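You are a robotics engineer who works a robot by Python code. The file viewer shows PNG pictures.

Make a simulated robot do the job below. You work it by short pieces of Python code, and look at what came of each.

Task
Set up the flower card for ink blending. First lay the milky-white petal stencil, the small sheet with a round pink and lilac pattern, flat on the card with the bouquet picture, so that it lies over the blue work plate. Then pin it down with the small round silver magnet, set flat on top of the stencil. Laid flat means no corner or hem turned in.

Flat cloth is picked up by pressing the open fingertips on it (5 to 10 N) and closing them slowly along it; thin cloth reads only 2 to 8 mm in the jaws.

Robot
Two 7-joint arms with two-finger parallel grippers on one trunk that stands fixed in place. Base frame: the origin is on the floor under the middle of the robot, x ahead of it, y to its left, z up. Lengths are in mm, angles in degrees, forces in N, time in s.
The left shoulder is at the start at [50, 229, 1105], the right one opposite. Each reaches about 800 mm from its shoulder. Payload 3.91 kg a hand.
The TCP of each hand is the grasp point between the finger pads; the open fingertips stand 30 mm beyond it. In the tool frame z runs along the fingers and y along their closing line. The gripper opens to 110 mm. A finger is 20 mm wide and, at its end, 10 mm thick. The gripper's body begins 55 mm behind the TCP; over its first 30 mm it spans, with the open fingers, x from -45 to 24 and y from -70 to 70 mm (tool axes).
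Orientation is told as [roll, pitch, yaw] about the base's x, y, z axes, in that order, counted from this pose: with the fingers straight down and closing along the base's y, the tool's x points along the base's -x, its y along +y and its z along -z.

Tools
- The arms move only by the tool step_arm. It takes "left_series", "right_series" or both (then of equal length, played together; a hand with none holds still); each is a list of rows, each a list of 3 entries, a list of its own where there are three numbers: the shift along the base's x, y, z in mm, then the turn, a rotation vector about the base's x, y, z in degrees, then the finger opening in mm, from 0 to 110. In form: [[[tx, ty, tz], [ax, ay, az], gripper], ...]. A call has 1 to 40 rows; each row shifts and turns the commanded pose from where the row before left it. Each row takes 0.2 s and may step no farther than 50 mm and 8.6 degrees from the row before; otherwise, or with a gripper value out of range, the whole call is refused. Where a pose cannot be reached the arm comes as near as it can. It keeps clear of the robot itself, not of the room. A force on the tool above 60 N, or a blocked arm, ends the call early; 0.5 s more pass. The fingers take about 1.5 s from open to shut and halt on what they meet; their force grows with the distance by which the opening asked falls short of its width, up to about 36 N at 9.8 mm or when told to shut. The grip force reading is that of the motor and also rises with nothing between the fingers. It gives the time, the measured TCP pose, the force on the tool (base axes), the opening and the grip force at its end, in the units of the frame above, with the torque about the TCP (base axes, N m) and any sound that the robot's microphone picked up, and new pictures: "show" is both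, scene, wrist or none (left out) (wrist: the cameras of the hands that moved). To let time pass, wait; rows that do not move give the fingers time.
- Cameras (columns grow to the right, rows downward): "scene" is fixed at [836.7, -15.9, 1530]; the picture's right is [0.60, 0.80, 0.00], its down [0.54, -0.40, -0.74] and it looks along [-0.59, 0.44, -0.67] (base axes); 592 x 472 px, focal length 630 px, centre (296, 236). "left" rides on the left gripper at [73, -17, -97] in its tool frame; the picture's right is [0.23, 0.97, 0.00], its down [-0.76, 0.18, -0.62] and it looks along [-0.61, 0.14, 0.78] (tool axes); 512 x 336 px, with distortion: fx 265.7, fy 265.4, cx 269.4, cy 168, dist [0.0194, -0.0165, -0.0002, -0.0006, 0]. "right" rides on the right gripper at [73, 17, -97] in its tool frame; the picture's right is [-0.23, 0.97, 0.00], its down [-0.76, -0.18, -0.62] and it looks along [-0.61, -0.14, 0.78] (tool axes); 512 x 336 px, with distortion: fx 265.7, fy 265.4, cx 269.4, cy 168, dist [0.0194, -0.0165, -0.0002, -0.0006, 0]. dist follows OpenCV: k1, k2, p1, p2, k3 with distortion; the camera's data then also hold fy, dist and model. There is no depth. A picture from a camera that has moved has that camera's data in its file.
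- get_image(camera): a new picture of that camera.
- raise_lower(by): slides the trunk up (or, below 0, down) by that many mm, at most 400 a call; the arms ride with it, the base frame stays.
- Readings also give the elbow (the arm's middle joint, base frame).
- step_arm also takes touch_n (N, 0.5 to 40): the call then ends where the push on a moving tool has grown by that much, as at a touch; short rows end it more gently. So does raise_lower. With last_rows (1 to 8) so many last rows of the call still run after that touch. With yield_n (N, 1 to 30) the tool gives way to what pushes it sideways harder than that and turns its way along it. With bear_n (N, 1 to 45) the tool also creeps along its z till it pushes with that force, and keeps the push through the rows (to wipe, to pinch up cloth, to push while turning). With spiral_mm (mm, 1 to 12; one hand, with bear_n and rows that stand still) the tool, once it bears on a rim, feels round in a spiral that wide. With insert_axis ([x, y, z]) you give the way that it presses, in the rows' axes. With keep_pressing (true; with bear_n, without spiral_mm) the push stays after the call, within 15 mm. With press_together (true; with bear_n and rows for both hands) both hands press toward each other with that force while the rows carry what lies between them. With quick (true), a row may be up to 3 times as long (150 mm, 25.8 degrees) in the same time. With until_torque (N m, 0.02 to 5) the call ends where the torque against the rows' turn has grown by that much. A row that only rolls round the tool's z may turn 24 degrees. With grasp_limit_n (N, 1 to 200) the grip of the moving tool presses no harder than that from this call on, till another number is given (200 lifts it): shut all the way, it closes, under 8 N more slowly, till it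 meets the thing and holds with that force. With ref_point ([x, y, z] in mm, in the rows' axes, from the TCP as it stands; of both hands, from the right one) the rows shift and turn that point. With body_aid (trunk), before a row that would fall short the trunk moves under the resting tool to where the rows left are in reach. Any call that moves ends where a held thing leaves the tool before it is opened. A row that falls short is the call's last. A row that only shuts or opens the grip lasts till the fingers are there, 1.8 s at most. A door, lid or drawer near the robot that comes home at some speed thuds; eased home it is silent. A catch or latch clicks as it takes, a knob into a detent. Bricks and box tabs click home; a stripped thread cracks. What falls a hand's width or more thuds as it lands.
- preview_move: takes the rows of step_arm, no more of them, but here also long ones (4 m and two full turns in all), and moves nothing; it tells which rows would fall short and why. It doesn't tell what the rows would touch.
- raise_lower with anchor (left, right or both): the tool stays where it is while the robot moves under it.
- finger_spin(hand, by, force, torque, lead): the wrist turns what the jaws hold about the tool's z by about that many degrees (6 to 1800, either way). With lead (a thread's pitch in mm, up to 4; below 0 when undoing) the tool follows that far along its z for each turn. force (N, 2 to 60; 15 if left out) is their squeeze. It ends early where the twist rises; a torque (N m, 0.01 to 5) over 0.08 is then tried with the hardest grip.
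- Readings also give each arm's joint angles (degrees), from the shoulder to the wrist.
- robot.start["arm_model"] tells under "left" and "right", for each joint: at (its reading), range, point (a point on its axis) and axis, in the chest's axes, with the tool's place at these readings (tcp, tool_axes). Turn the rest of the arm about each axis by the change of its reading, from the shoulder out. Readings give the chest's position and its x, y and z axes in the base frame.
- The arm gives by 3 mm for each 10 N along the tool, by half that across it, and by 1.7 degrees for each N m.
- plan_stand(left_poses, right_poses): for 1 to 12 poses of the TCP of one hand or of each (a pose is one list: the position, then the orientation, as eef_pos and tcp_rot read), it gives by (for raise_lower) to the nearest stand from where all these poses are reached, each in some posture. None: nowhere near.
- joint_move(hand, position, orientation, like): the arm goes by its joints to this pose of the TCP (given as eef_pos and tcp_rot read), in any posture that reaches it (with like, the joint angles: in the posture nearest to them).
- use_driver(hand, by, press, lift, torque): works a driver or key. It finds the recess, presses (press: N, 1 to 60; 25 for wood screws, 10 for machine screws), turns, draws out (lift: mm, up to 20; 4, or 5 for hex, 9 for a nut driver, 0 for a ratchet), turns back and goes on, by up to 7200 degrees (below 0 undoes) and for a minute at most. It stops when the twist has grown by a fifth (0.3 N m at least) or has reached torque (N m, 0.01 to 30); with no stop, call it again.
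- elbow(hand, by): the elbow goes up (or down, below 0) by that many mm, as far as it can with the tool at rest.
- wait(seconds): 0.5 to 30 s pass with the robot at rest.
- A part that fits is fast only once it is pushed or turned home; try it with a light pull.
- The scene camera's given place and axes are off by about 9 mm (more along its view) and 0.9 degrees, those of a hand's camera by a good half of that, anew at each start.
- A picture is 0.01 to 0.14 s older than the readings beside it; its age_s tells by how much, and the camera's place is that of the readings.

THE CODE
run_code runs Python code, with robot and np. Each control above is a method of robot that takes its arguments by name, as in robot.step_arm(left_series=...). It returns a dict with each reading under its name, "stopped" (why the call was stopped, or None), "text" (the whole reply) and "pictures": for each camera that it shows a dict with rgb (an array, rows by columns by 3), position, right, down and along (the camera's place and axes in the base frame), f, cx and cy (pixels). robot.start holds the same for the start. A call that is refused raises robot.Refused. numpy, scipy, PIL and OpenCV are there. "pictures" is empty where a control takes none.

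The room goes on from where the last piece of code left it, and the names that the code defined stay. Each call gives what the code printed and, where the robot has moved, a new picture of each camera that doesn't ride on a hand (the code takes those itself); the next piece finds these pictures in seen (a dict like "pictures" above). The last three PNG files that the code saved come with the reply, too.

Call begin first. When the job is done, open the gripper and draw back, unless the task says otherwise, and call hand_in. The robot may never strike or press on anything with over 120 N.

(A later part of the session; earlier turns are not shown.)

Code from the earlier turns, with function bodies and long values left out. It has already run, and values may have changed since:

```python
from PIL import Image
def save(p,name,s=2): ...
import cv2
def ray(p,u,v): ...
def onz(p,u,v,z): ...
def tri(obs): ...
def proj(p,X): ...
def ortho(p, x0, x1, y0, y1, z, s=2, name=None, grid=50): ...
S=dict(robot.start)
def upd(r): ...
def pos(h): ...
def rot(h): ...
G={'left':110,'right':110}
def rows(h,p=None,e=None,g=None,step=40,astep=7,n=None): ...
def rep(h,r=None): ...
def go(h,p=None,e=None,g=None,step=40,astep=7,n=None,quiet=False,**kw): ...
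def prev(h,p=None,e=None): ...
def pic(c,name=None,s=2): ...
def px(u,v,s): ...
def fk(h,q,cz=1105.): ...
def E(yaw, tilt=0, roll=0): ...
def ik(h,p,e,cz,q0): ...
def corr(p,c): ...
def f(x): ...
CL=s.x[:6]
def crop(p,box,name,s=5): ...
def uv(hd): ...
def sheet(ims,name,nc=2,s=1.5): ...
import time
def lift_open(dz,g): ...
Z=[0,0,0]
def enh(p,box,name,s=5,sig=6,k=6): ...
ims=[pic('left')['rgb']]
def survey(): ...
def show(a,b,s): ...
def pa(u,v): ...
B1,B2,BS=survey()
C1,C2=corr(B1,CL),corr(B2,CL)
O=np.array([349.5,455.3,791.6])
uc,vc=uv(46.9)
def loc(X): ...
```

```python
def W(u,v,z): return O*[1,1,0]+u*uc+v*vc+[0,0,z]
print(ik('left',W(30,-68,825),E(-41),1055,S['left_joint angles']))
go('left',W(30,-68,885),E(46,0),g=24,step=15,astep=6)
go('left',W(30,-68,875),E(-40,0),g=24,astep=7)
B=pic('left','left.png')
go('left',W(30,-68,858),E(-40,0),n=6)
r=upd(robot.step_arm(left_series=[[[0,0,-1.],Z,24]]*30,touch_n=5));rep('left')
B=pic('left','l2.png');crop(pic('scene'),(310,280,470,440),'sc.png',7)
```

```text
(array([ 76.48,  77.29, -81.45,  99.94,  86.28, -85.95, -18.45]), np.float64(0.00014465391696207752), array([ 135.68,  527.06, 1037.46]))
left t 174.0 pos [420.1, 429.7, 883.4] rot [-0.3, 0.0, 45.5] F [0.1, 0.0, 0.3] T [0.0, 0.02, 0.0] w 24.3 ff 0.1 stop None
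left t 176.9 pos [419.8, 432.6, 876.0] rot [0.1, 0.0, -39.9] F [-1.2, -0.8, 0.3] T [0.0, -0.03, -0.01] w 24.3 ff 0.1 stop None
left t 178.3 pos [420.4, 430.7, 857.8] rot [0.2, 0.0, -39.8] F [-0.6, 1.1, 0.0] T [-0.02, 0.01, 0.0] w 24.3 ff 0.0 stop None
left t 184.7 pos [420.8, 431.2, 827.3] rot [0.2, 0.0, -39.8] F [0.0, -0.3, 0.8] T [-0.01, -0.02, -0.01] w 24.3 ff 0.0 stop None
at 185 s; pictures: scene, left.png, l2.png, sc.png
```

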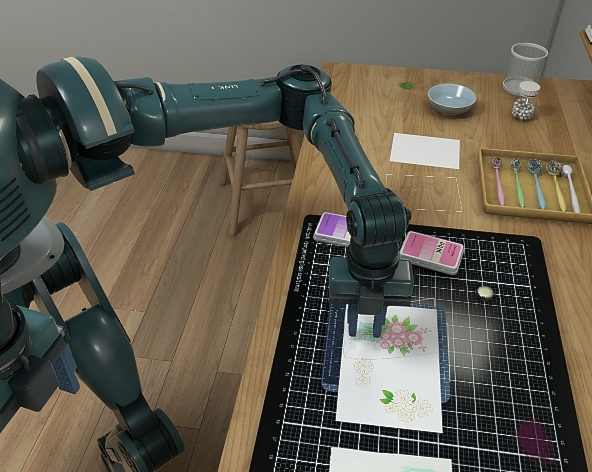

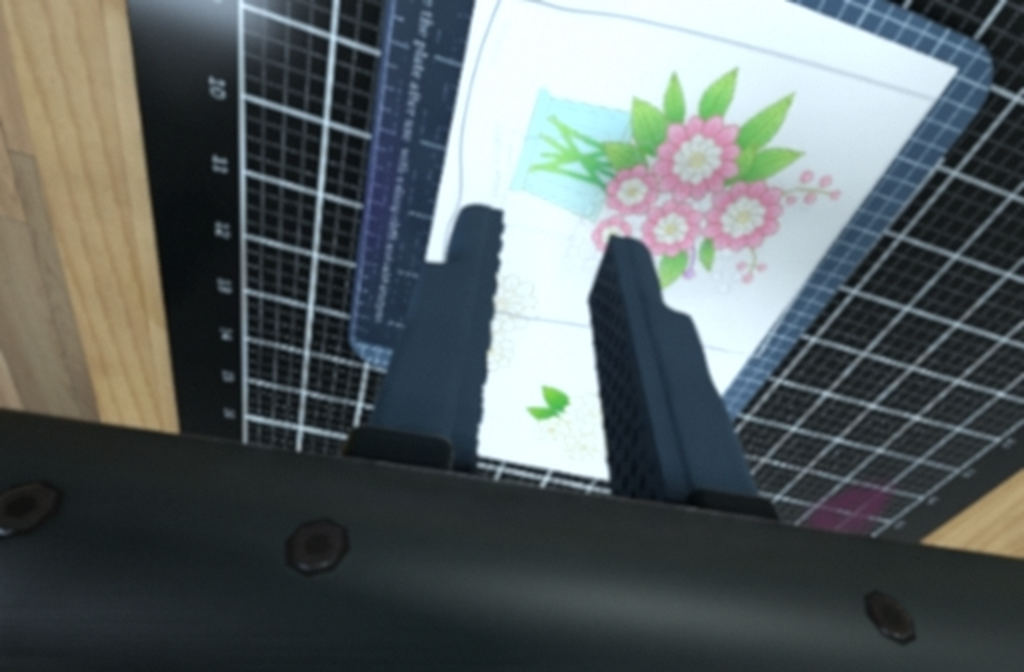

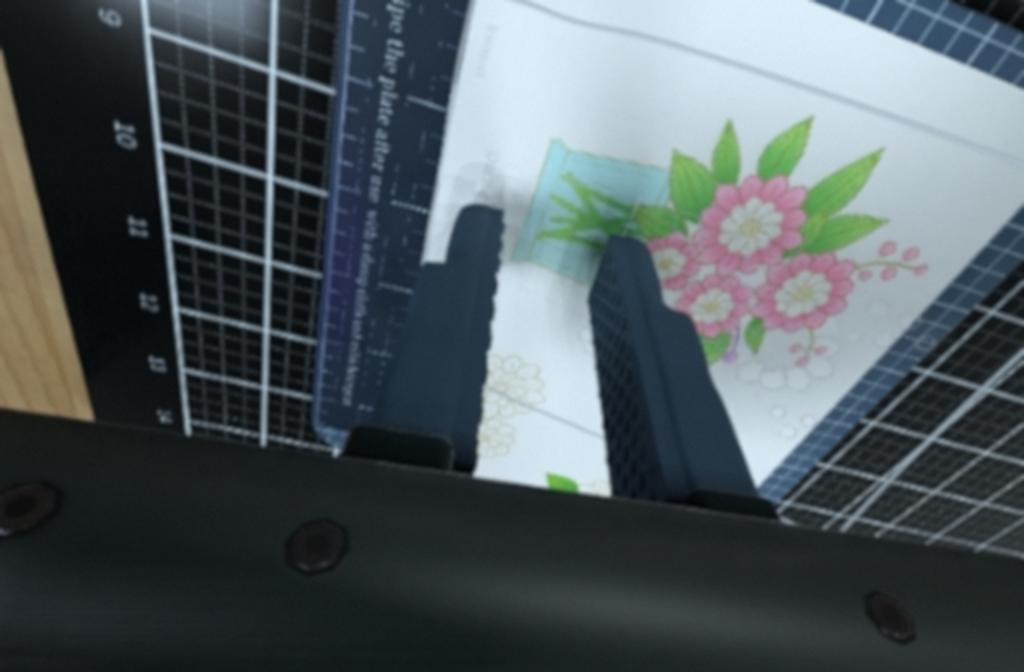

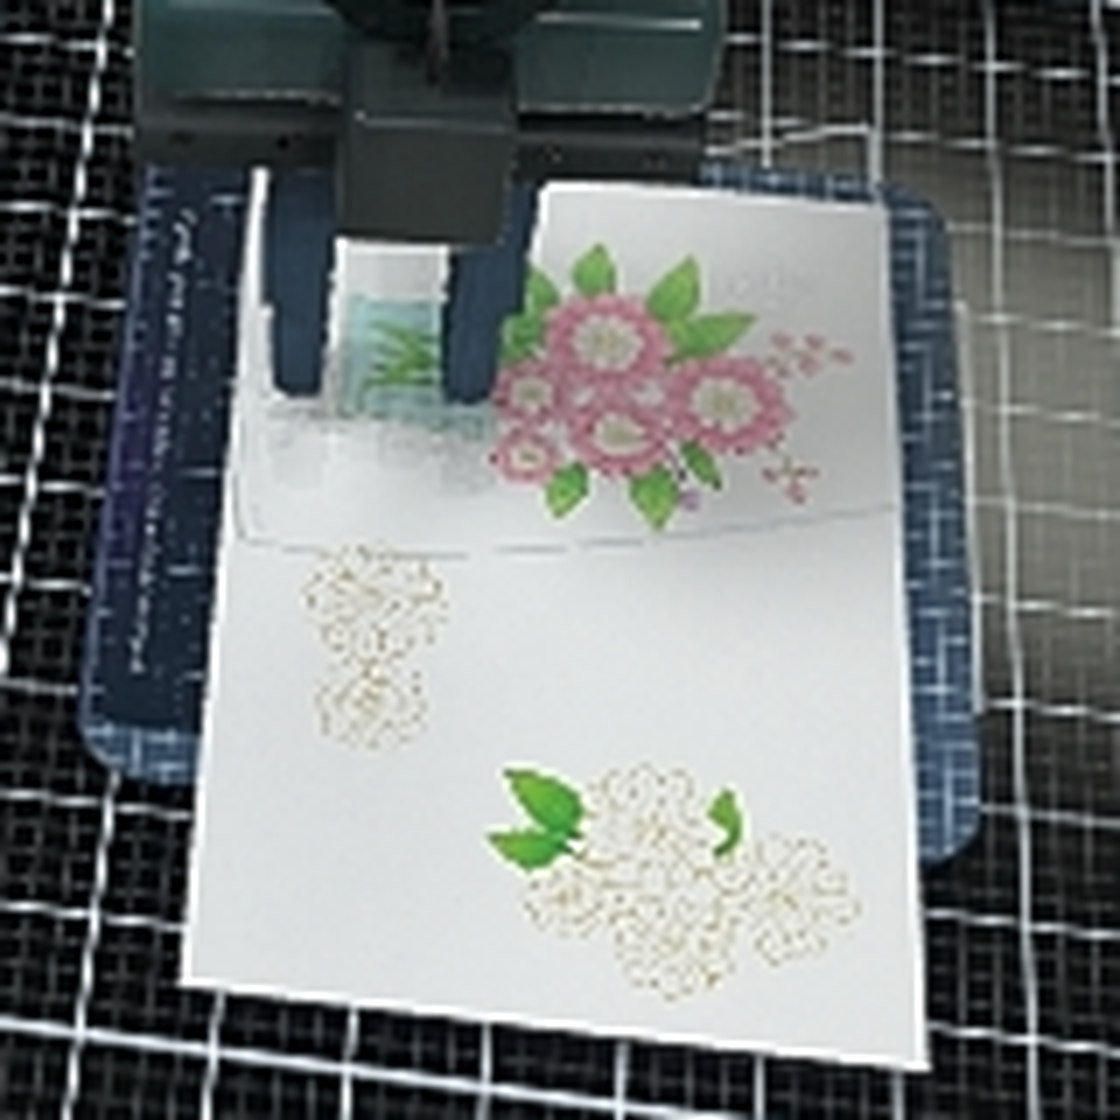

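```python
r=upd(robot.step_arm(left_series=[[[0,0,-.3],Z,24]]*30,touch_n=5));rep('left')
r=upd(robot.step_arm(left_series=[[Z,Z,24]]*12,bear_n=25,keep_pressing=True));rep('left')
ims=[pic('left')['rgb']];sc=[pic('scene')['rgb'][280:400,320:460]]
for k in range(3):
    upd(robot.wait(seconds=20));rep('left')
    ims.append(pic('left')['rgb']);sc.append(pic('scene')['rgb'][280:400,320:460])
sheet(ims,'seq.png');sheet(sc,'sc.png',s=5)
```

```text
left t 191.1 pos [421.3, 430.2, 823.6] rot [0.2, 0.0, -39.8] F [-0.7, 0.7, 4.1] T [0.02, 0.02, -0.02] w 23.5 ff 0.1 stop stopped in row 29 (left hand): the force on the tool changed by as much as was asked; the commanded pose now lies on the row's line, as far along as the tool got
left t 193.6 pos [420.6, 430.3, 821.0] rot [0.2, -0.1, -39.8] F [-4.1, 1.7, 26.6] T [-0.11, 0.31, -0.03] w 23.5 ff 0.5 stop None
left t 213.6 pos [420.7, 430.3, 821.0] rot [0.2, -0.2, -39.6] F [-3.6, 1.6, 25.5] T [-0.09, 0.28, -0.04] w 23.5 ff 0.4 stop None
left t 233.6 pos [420.7, 430.3, 821.0] rot [0.2, -0.2, -39.6] F [-3.5, 2.2, 25.6] T [-0.09, 0.29, -0.08] w 23.5 ff 0.4 stop None
left t 253.6 pos [420.7, 430.3, 821.0] rot [0.2, -0.2, -39.6] F [-4.1, 1.9, 25.5] T [-0.09, 0.29, -0.08] w 23.5 ff 0.5 stop None
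at 254 s; pictures: scene, seq.png, sc.png
```

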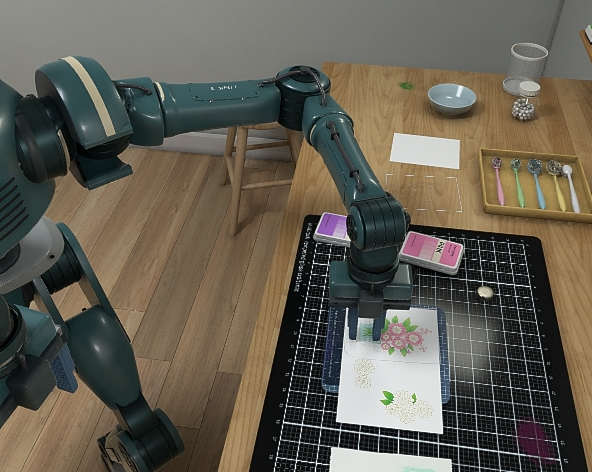

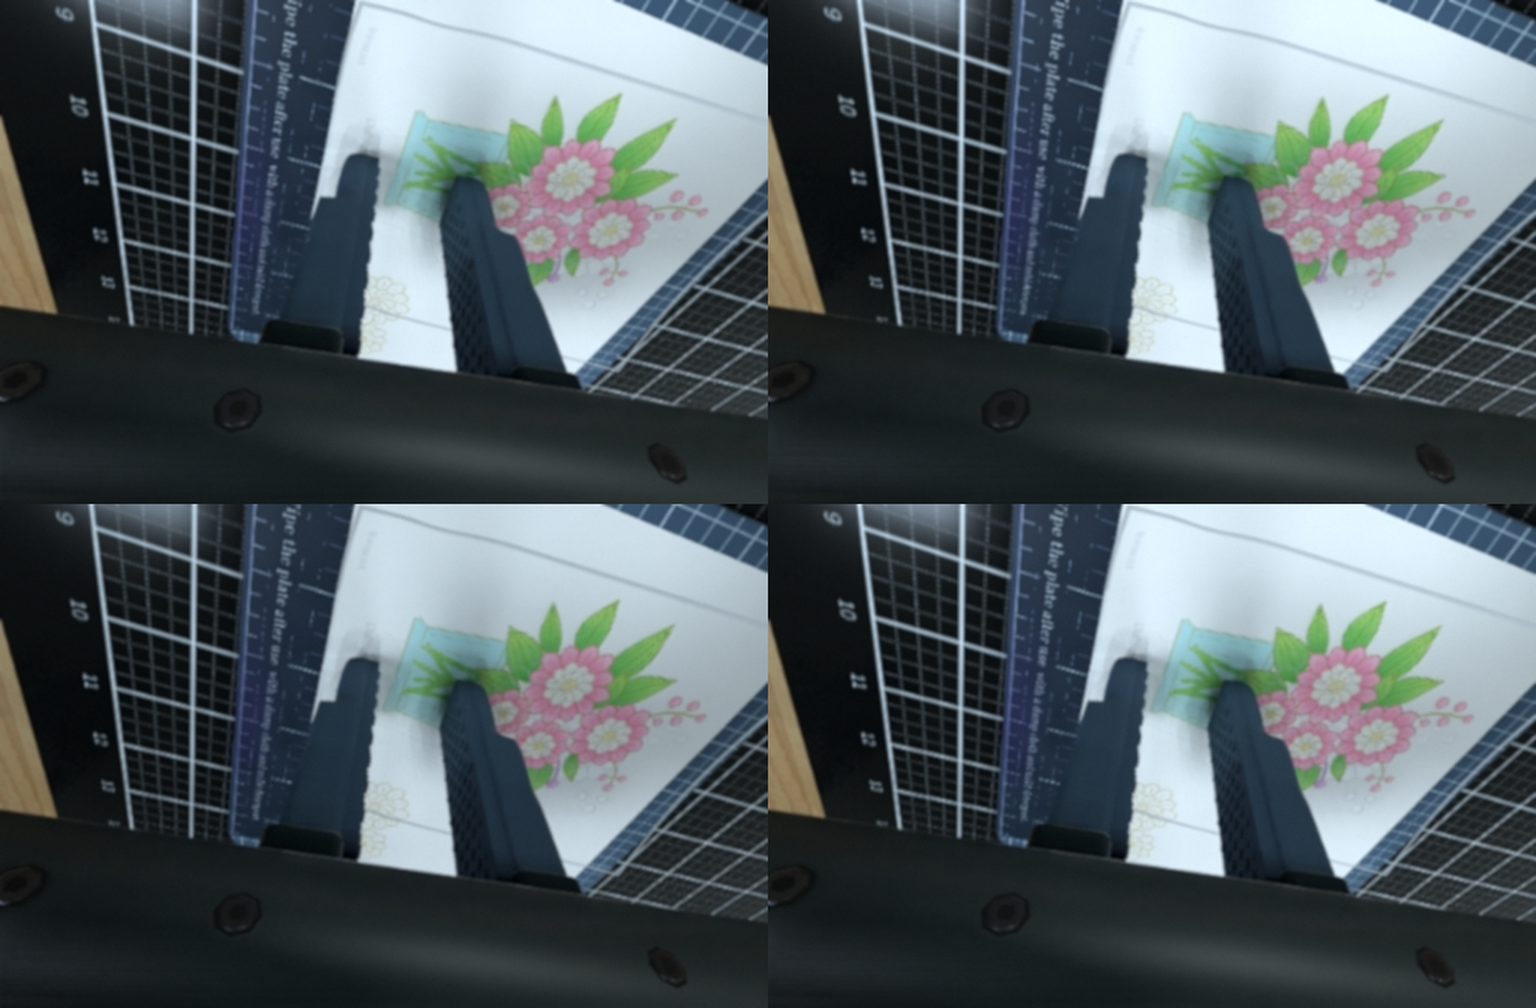

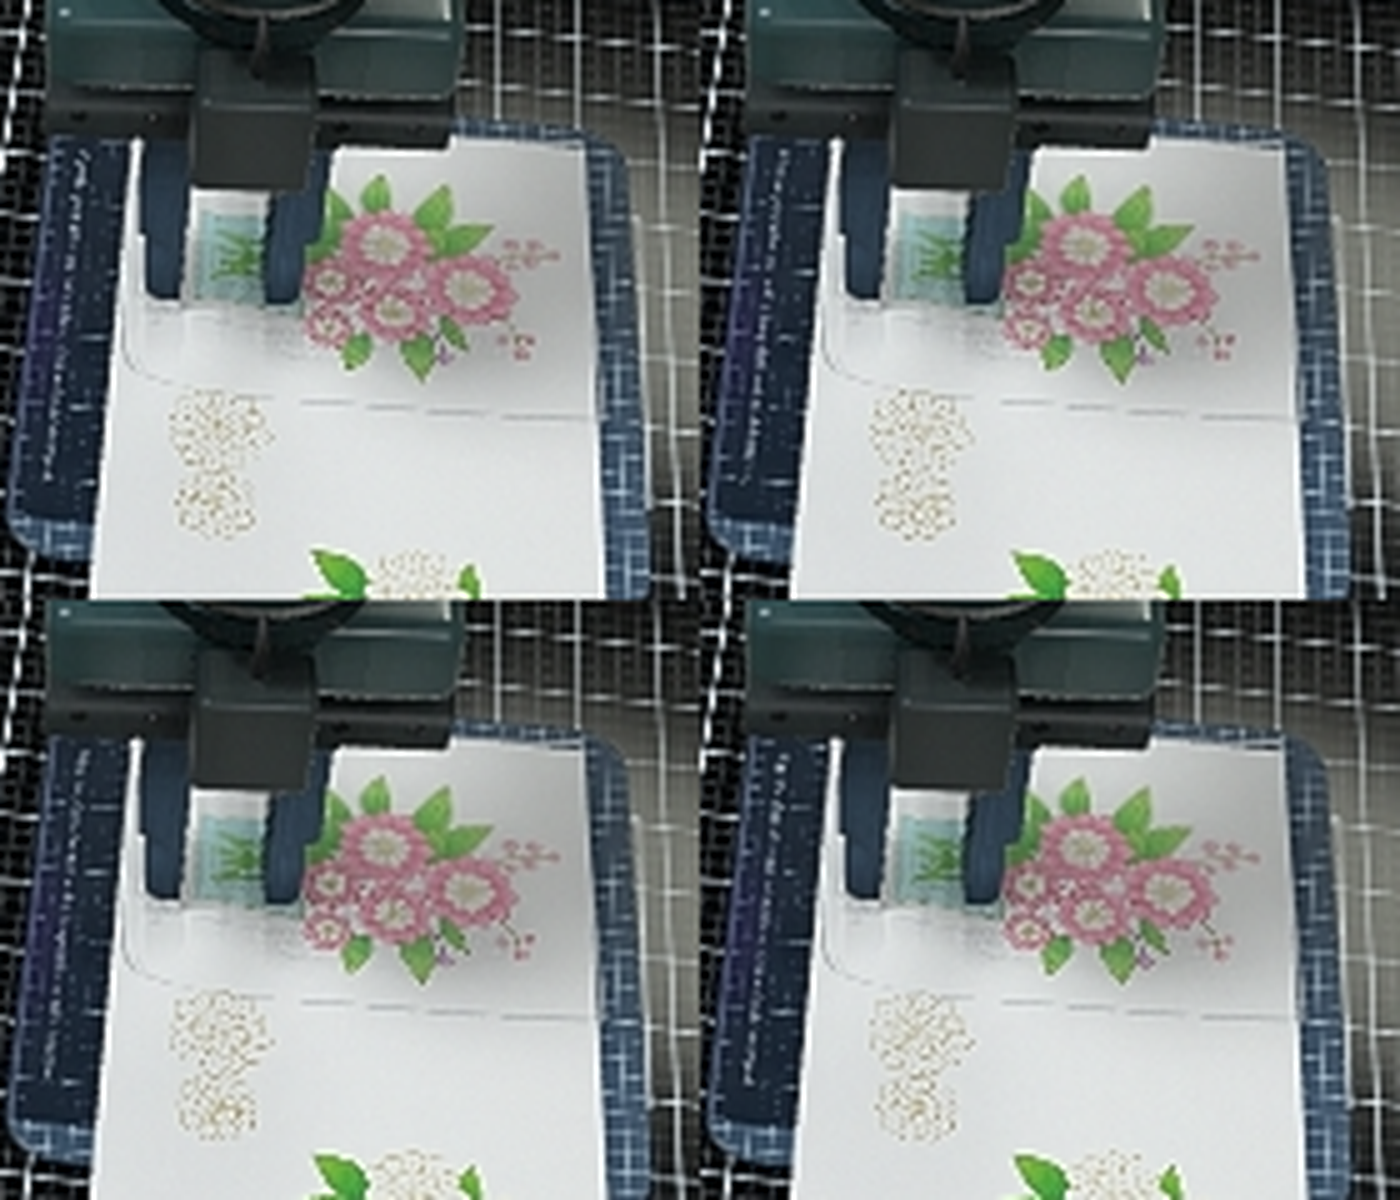

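```python
r=upd(robot.step_arm(left_series=[[[0,0,2],Z,24]]*28));rep('left')
B1,B2,BS=survey();show(B1,B2,BS)
```

```text
left t 259.5 pos [420.3, 430.3, 863.9] rot [0.1, -0.1, -39.7] F [1.0, -0.2, 0.0] T [0.01, 0.01, 0.0] w 23.5 ff 0.2 stop None
at 266 s; pictures: scene, e1.png, e2.png, e3.png
```

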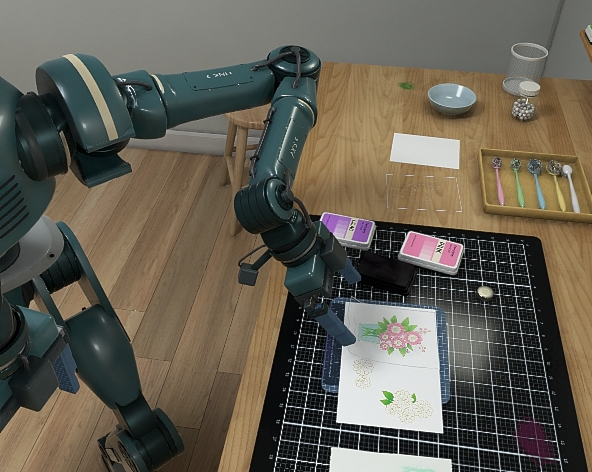

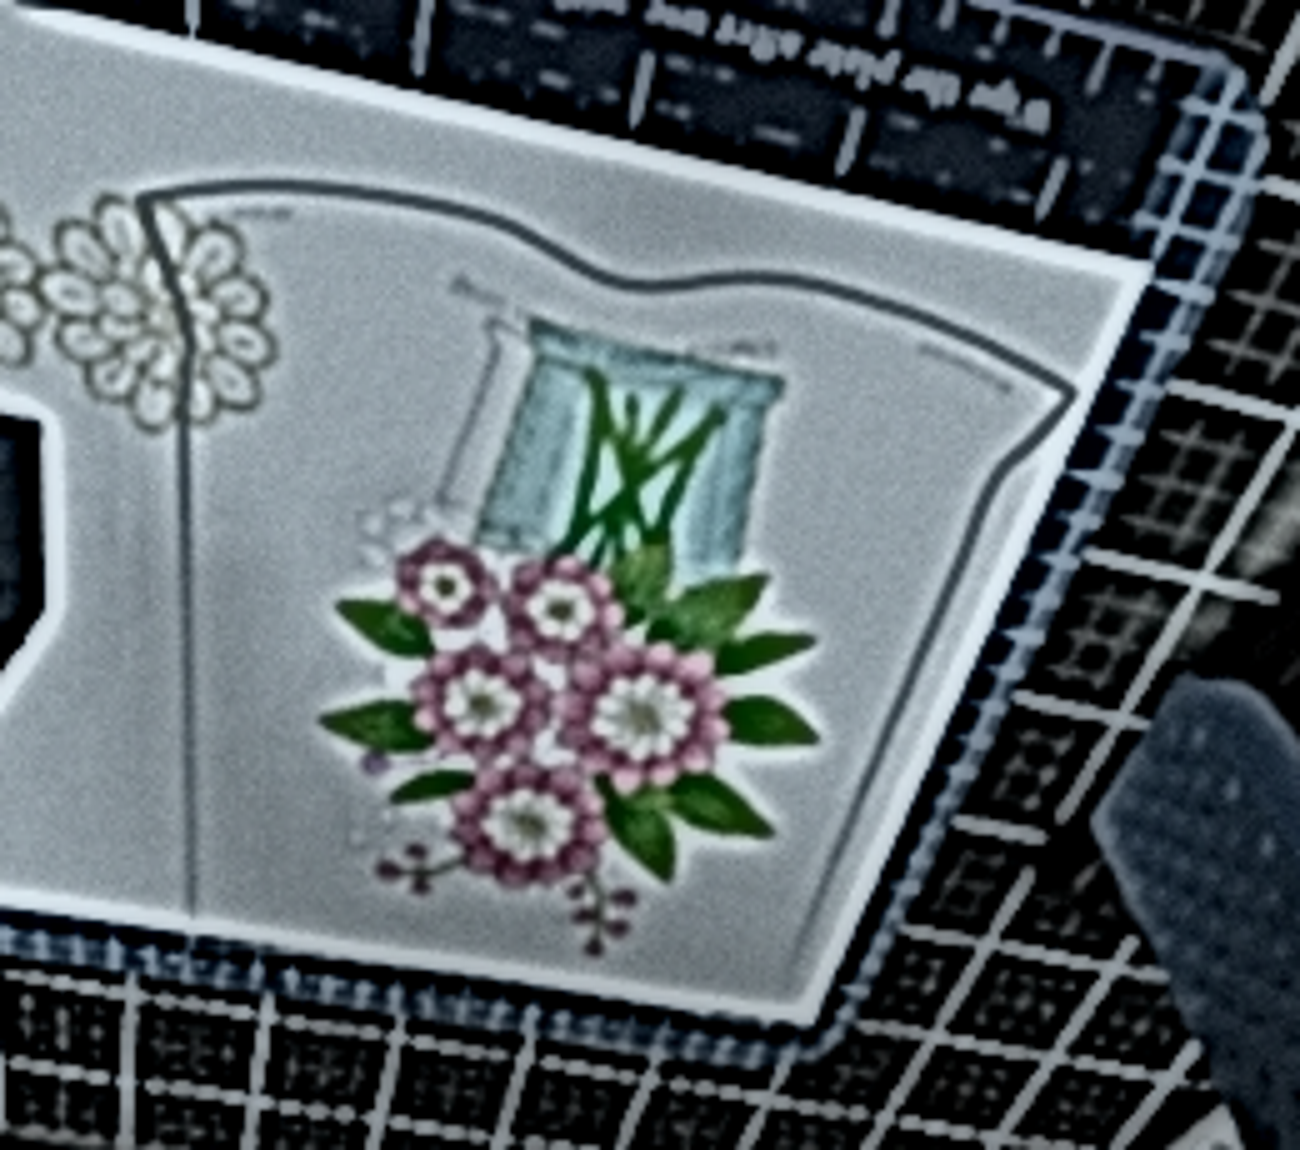

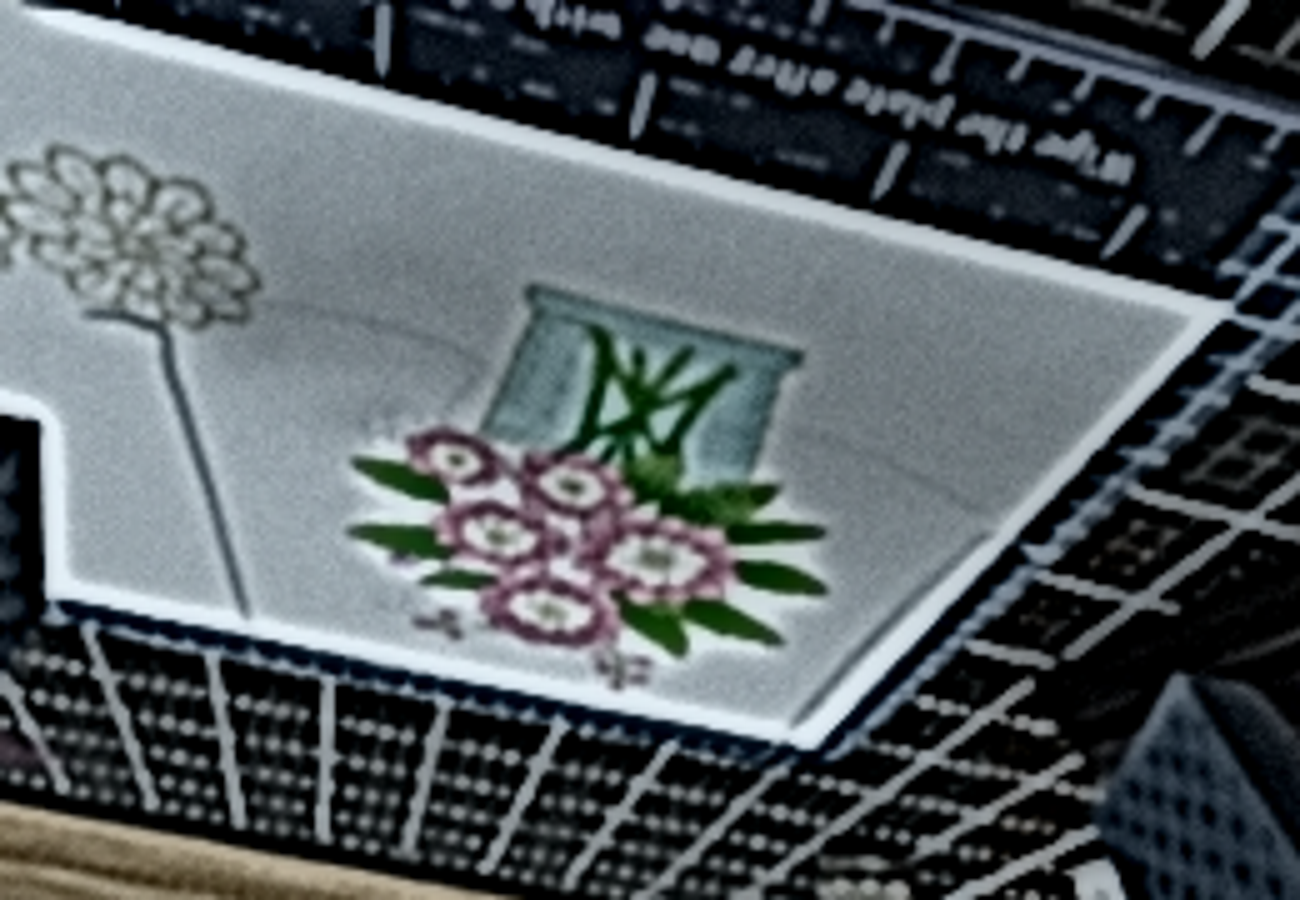

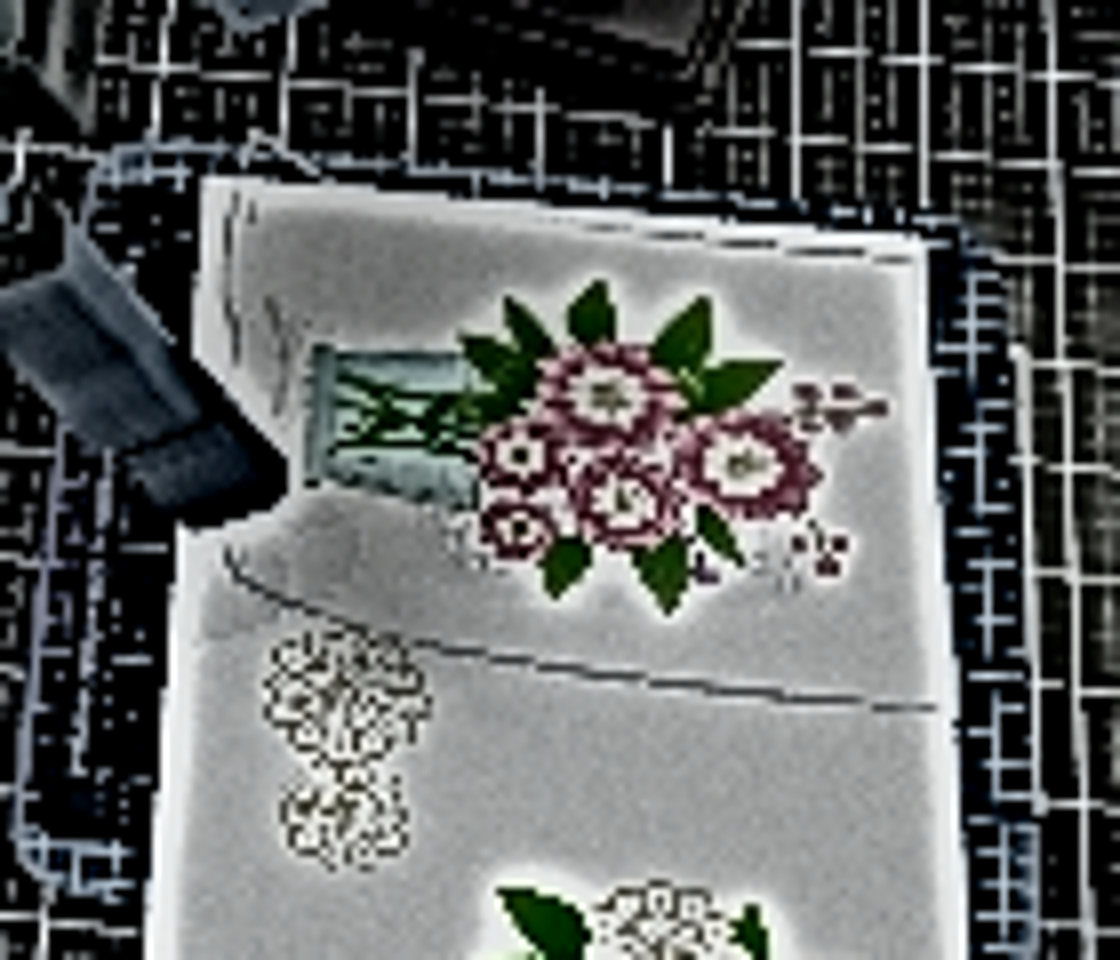

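```python
from scipy.optimize import minimize
class Shell:
    def __init__(s,nv,nu,ty,D=2.5,alt=True):
        s.nv,s.nu,s.ty=nv,nu,np.radians(ty)
        U,Vv=np.meshgrid(np.linspace(0,139,nu),np.linspace(-53.5,53.5,nv),indexing='ij')
        s.X0=np.stack([U.ravel(),Vv.ravel(),0*U.ravel()],1);s.X=s.X0.copy()
        T=[];I=lambda i,j:i*nv+j
        for i in range(nu-1):
            for j in range(nv-1):
                a,b,c,d=I(i,j),I(i+1,j),I(i+1,j+1),I(i,j+1)
                if alt and (i+j)%2==0: T+=[(a,b,d),(b,c,d)]
                else: T+=[(a,b,c),(a,c,d)]
        ed={}
        for t in T:
            for k in range(3): ed[(t[k],t[(k+1)%3])]=t[(k+2)%3]
        s.Ed=np.array(sorted({tuple(sorted(e)) for e in ed}));s.L=np.linalg.norm(s.X0[s.Ed[:,0]]-s.X0[s.Ed[:,1]],axis=1)
        s.H=np.array([(a,b,c,ed[(b,a)]) for (a,b),c in ed.items() if a<b and (b,a) in ed])
        l=np.linalg.norm(s.X0[s.H[:,0]]-s.X0[s.H[:,1]],axis=1);A=139/(nu-1)*107/(nv-1)
        s.k=D*l*l/A;s.r=np.zeros(len(l));s.w=0.03/len(s.X0)
    def ang(s,X,grad=False):
        x0,x1,x2,x3=[X[s.H[:,i]] for i in range(4)]
        e=x1-x0;l=np.linalg.norm(e,axis=1);n1=np.cross(e,x2-x0);n2=np.cross(x3-x0,e)
        th=np.arctan2((np.cross(n1,n2)*e).sum(1)/l,(n1*n2).sum(1))
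        if not grad: return th
        g2=-n1*(l/(n1*n1).sum(1))[:,None];g3=-n2*(l/(n2*n2).sum(1))[:,None]
        t2=(((x2-x0)*e).sum(1)/l/l)[:,None];t3=(((x3-x0)*e).sum(1)/l/l)[:,None]
        return th,(-(1-t2)*g2-(1-t3)*g3,-t2*g2-t3*g3,g2,g3)
    def solve(s,ext=None,floor=True,it=1500):
        Xp=s.X.copy()
        def f(x):
            X=x.reshape(-1,3);g=np.zeros_like(X)
            d=X[s.Ed[:,1]]-X[s.Ed[:,0]];l=np.linalg.norm(d,axis=1);ks=15.
            En=.5*ks*((l-s.L)**2).sum();gg=ks*((l-s.L)/l)[:,None]*d
            np.add.at(g,s.Ed[:,1],gg);np.add.at(g,s.Ed[:,0],-gg)
            th,G_=s.ang(X,True);dd=th-s.r;dc=np.clip(dd,-s.ty,s.ty)
            En+=(s.k*(.5*dc*dc+dc*(dd-dc)+.02*(dd-dc)**2)).sum();m=(s.k*(dc+.04*(dd-dc)))[:,None]
            for i in range(4): np.add.at(g,s.H[:,i],m*G_[i])
            En+=s.w*X[:,2].sum();g[:,2]+=s.w
            if floor: p=np.minimum(X[:,2],0);En+=2.5*(p*p).sum();g[:,2]+=5*p
            En+=.5e-5*((X-Xp)**2).sum();g+=1e-5*(X-Xp)
            if ext: e2,g2=ext(X);En+=e2;g+=g2
            return En,g.ravel()
        s.X=minimize(f,s.X.ravel(),jac=True,method='L-BFGS-B',options=dict(maxiter=it,maxfun=it*2,ftol=1e-13,gtol=1e-6)).x.reshape(-1,3)
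        dd=s.ang(s.X)-s.r;s.r+=dd-np.clip(dd,-s.ty,s.ty)
    def zmap(s,n=9): return np.round(s.X[:,2].reshape(s.nu,s.nv)[:n]).astype(int)
def pinch(s):
    X0=s.X0;edge=np.where((np.abs(X0[:,1])>53)&(X0[:,0]<24))[0];sg=np.sign(X0[:,1])
    inner=np.where((X0[:,0]<24)&(np.abs(X0[:,1])<42))[0]
    s.X[:,2]+=2*np.cos(X0[:,1]/107*np.pi)
    for w in np.linspace(80,4,14):
        def ext(X):
            g=np.zeros_like(X);tv=sg[edge]*(w/2+11.5+(86-w)*.03)
            d=X[edge,1]-tv;g[edge,1]+=2*d;En=(d*d).sum()
            d=X[edge,2];g[edge,2]+=2*d;En+=(d*d).sum()
            d=np.maximum(np.abs(X[inner,1])-w/2,0)*(X[inner,2]>3);g[inner,1]+=1*d*np.sign(X[inner,1]);En+=.5*(d*d).sum()
            d=np.minimum(X[inner,1]*sg[inner]-.8*np.abs(sg[inner]),0);g[inner,1]+=2*d*sg[inner];En+=(d*d).sum()
            return En,g
        s.solve(ext,it=500)
def press(s,idx,steps=5):
    z0=s.X[idx,2].copy()
    for a in np.linspace(1,0,steps+1)[1:]:
        def ext(X):
            g=np.zeros_like(X);d=np.maximum(X[idx,2]-a*z0,0);g[idx,2]=4*d;return 2*(d*d).sum(),g
        s.solve(ext,it=500)
t0=time.time()
SH={}
for nv,nu,ty in [(7,9,45),(7,9,70),(9,11,45),(9,11,70)]:
    s=Shell(nv,nu,ty);pinch(s);s.solve(it=3000);s.solve(it=3000)
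    print(nv,ty,'tent near row',s.zmap()[0],'width',round(s.X[nv-1,1]-s.X[0,1],1),'center col',s.zmap(20)[:,nv//2],'side',s.zmap(20)[:,0])
    press(s,np.array([nv//2,nv+nv//2]));print('   pressed near',s.zmap()[0],'center',s.zmap(20)[:,nv//2])
    s.solve(it=3000);s.solve(it=3000);print('   released near',s.zmap()[0],'center',s.zmap(20)[:,nv//2],'side',s.zmap(20)[:,0],round(time.time()-t0))
    SH[nv,ty]=s
```

```text
7 45 tent near row [ 0  9 20 33 20  9  0] width 83.6 center col [33 31 30 28 26 24 21 18 15] side [0 0 0 1 2 2 2 1 0]
   pressed near [0 0 0 0 0 0 0] center [0 0 2 4 5 6 7 8 9]
   released near [ 1  7 13 19 13  7  1] center [19 18 17 16 15 14 13 11  9] side [1 0 0 0 0 1 1 1 0] 9
7 70 tent near row [ 0  6 14 24 14  6  0] width 94.9 center col [24 23 22 20 18 16 13 11  9] side [0 0 1 3 3 3 3 2 0]
   pressed near [0 0 0 0 0 0 0] center [0 0 1 2 2 2 2 2 2]
   released near [ 0  4 10 18 10  4  0] center [18 17 16 15 14 12 10  8  6] side [0 0 1 1 2 2 2 1 0] 17
9 45 tent near row [ 0  4  9 16 25 16  9  4  0] width 92.8 center col [25 24 24 23 22 20 18 16 13 12  9] side [0 0 1 2 3 3 3 3 2 1 0]
   pressed near [1 0 0 0 0 0 0 0 1] center [0 0 2 3 4 5 5 6 7 8 9]
   released near [ 0  2  6 10 15 10  6  2  0] center [15 15 14 14 13 12 11 10  8  7  5] side [0 0 0 0 1 1 2 2 1 1 0] 28
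9 70 tent near row [ 0  3  6  9 16  9  6  3  0] width 101.5 center col [16 16 15 15 13 12 10  9  7  6  5] side [0 1 1 2 3 3 3 3 2 1 0]
   pressed near [0 0 0 0 0 0 0 0 0] center [0 0 2 2 2 2 2 2 2 2 2]
   released near [ 0  2  5  8 13  8  5  2  0] center [13 13 13 12 11 10  8  7  6  5  4] side [0 0 1 2 2 3 2 2 1 1 0] 40
at 266 s; pictures: none, as the robot has not moved
```

```python
go('left',W(13,-69,875),E(50,0),g=80,step=15,astep=6)
go('left',W(13,-69,856),E(50,0),n=6)
ims=[pic('left')['rgb']]
r=upd(robot.step_arm(left_series=[[[0,0,-1.],Z,80]]*28,touch_n=5));rep('left')
r=upd(robot.step_arm(left_series=[[[0,0,-.3],Z,80]]*30,touch_n=5));rep('left')
r=upd(robot.step_arm(left_series=[[Z,Z,80]]*6,bear_n=12));rep('left')
ims.append(pic('left')['rgb'])
sheet(ims,'seq.png');crop(pic('scene'),(310,280,470,400),'sc.png',6)
```

```text
left t 267.1 pos [410.0, 418.8, 873.4] rot [0.2, 0.1, 50.0] F [0.2, -0.1, 0.5] T [0.01, 0.01, -0.03] w 79.6 ff 0.0 stop None
left t 268.6 pos [408.2, 418.4, 856.2] rot [0.2, 0.0, 50.1] F [-0.6, -1.9, -0.8] T [0.0, 0.01, -0.04] w 79.6 ff 0.0 stop None
left t 274.6 pos [406.9, 417.8, 828.5] rot [-0.3, -0.1, 50.1] F [-0.8, 0.3, 0.6] T [-0.01, 0.01, -0.01] w 79.6 ff 0.1 stop None
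left t 280.8 pos [407.8, 417.7, 823.9] rot [-0.3, -0.3, 50.1] F [-0.5, 0.9, 2.7] T [0.04, 0.0, -0.03] w 79.6 ff 0.0 stop stopped in row 28 (left hand): the force on the tool changed by as much as was asked; the commanded pose now lies on the row's line, as far along as the tool got
left t 282.2 pos [408.0, 417.4, 822.1] rot [-0.1, -0.5, 50.1] F [-0.2, 0.0, 11.7] T [0.04, 0.13, 0.0] w 79.5 ff 0.0 stop None
at 282 s; pictures: scene, seq.png, sc.png
```

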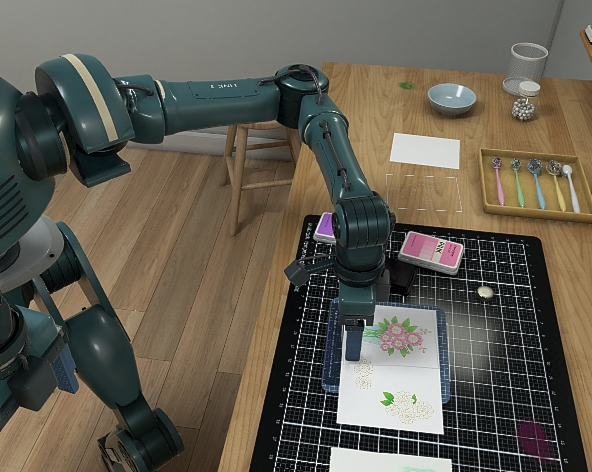

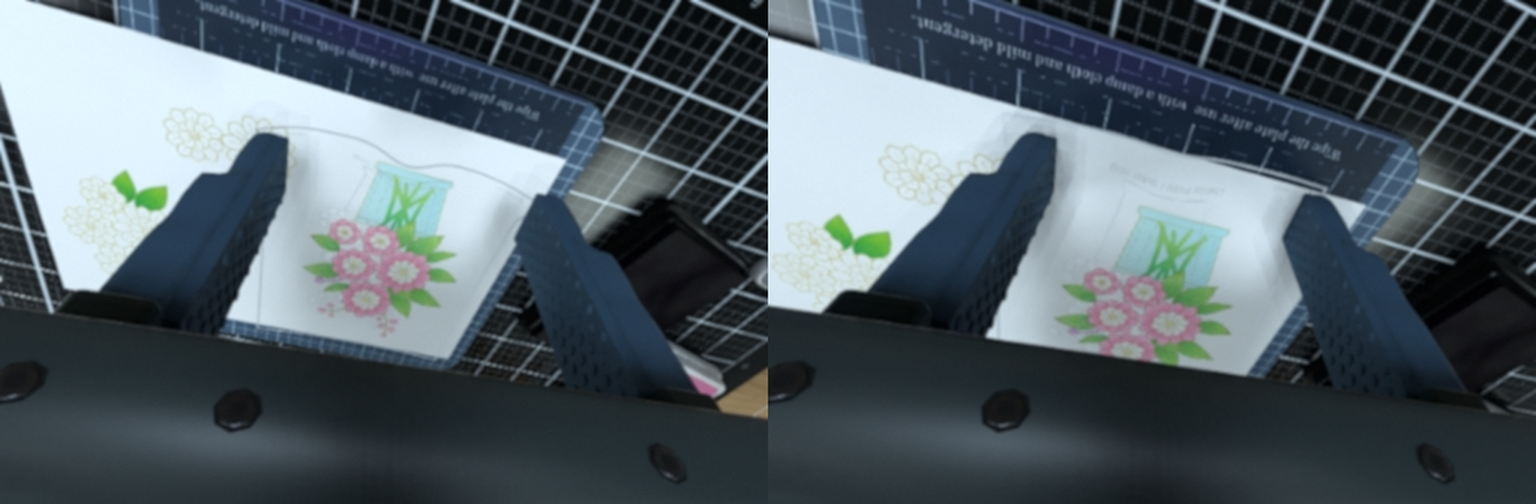

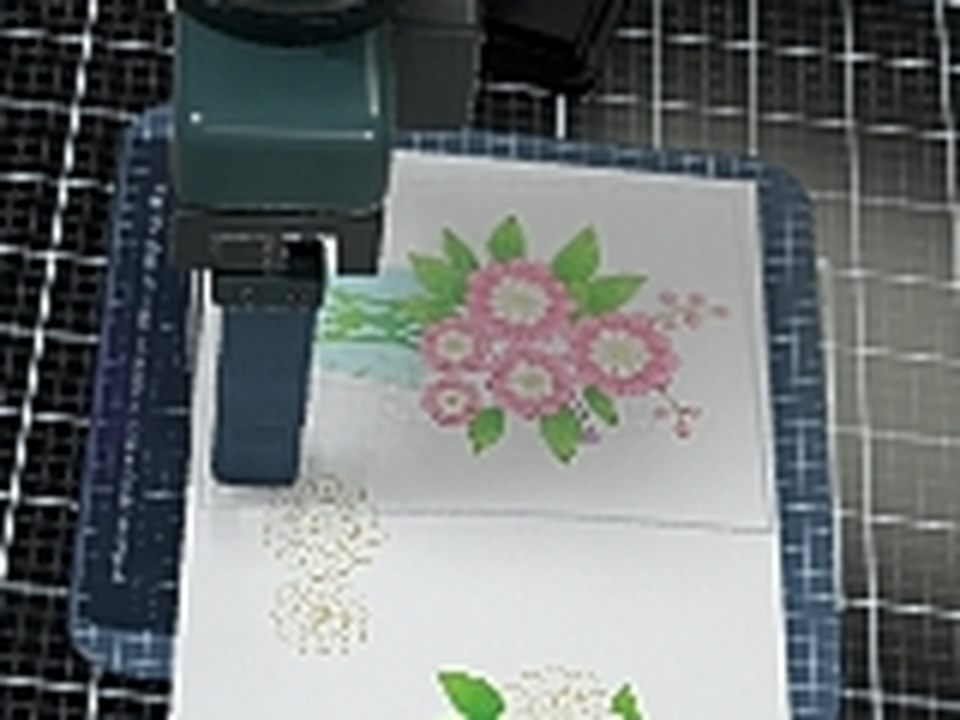

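```python
r=upd(robot.step_arm(left_series=[[Z,Z,w] for w in (84,88,92,96) for _ in range(3)],bear_n=15));G['left']=96;rep('left')
r=upd(robot.step_arm(left_series=[[[0,0,1.5],Z,96]]*20));rep('left')
B1,B2,BS=survey();show(B1,B2,BS)
```

```text
left t 285.1 pos [409.5, 416.9, 820.3] rot [-0.1, -0.5, 50.1] F [0.0, -1.1, 15.2] T [0.11, 0.19, -0.04] w 96.3 ff 0.0 stop None
left t 289.2 pos [407.7, 418.4, 843.6] rot [0.0, -0.3, 50.1] F [0.3, -0.4, -0.3] T [-0.03, -0.03, 0.0] w 96.9 ff 0.0 stop None
at 294 s; pictures: scene, e1.png, e2.png, e3.png
```

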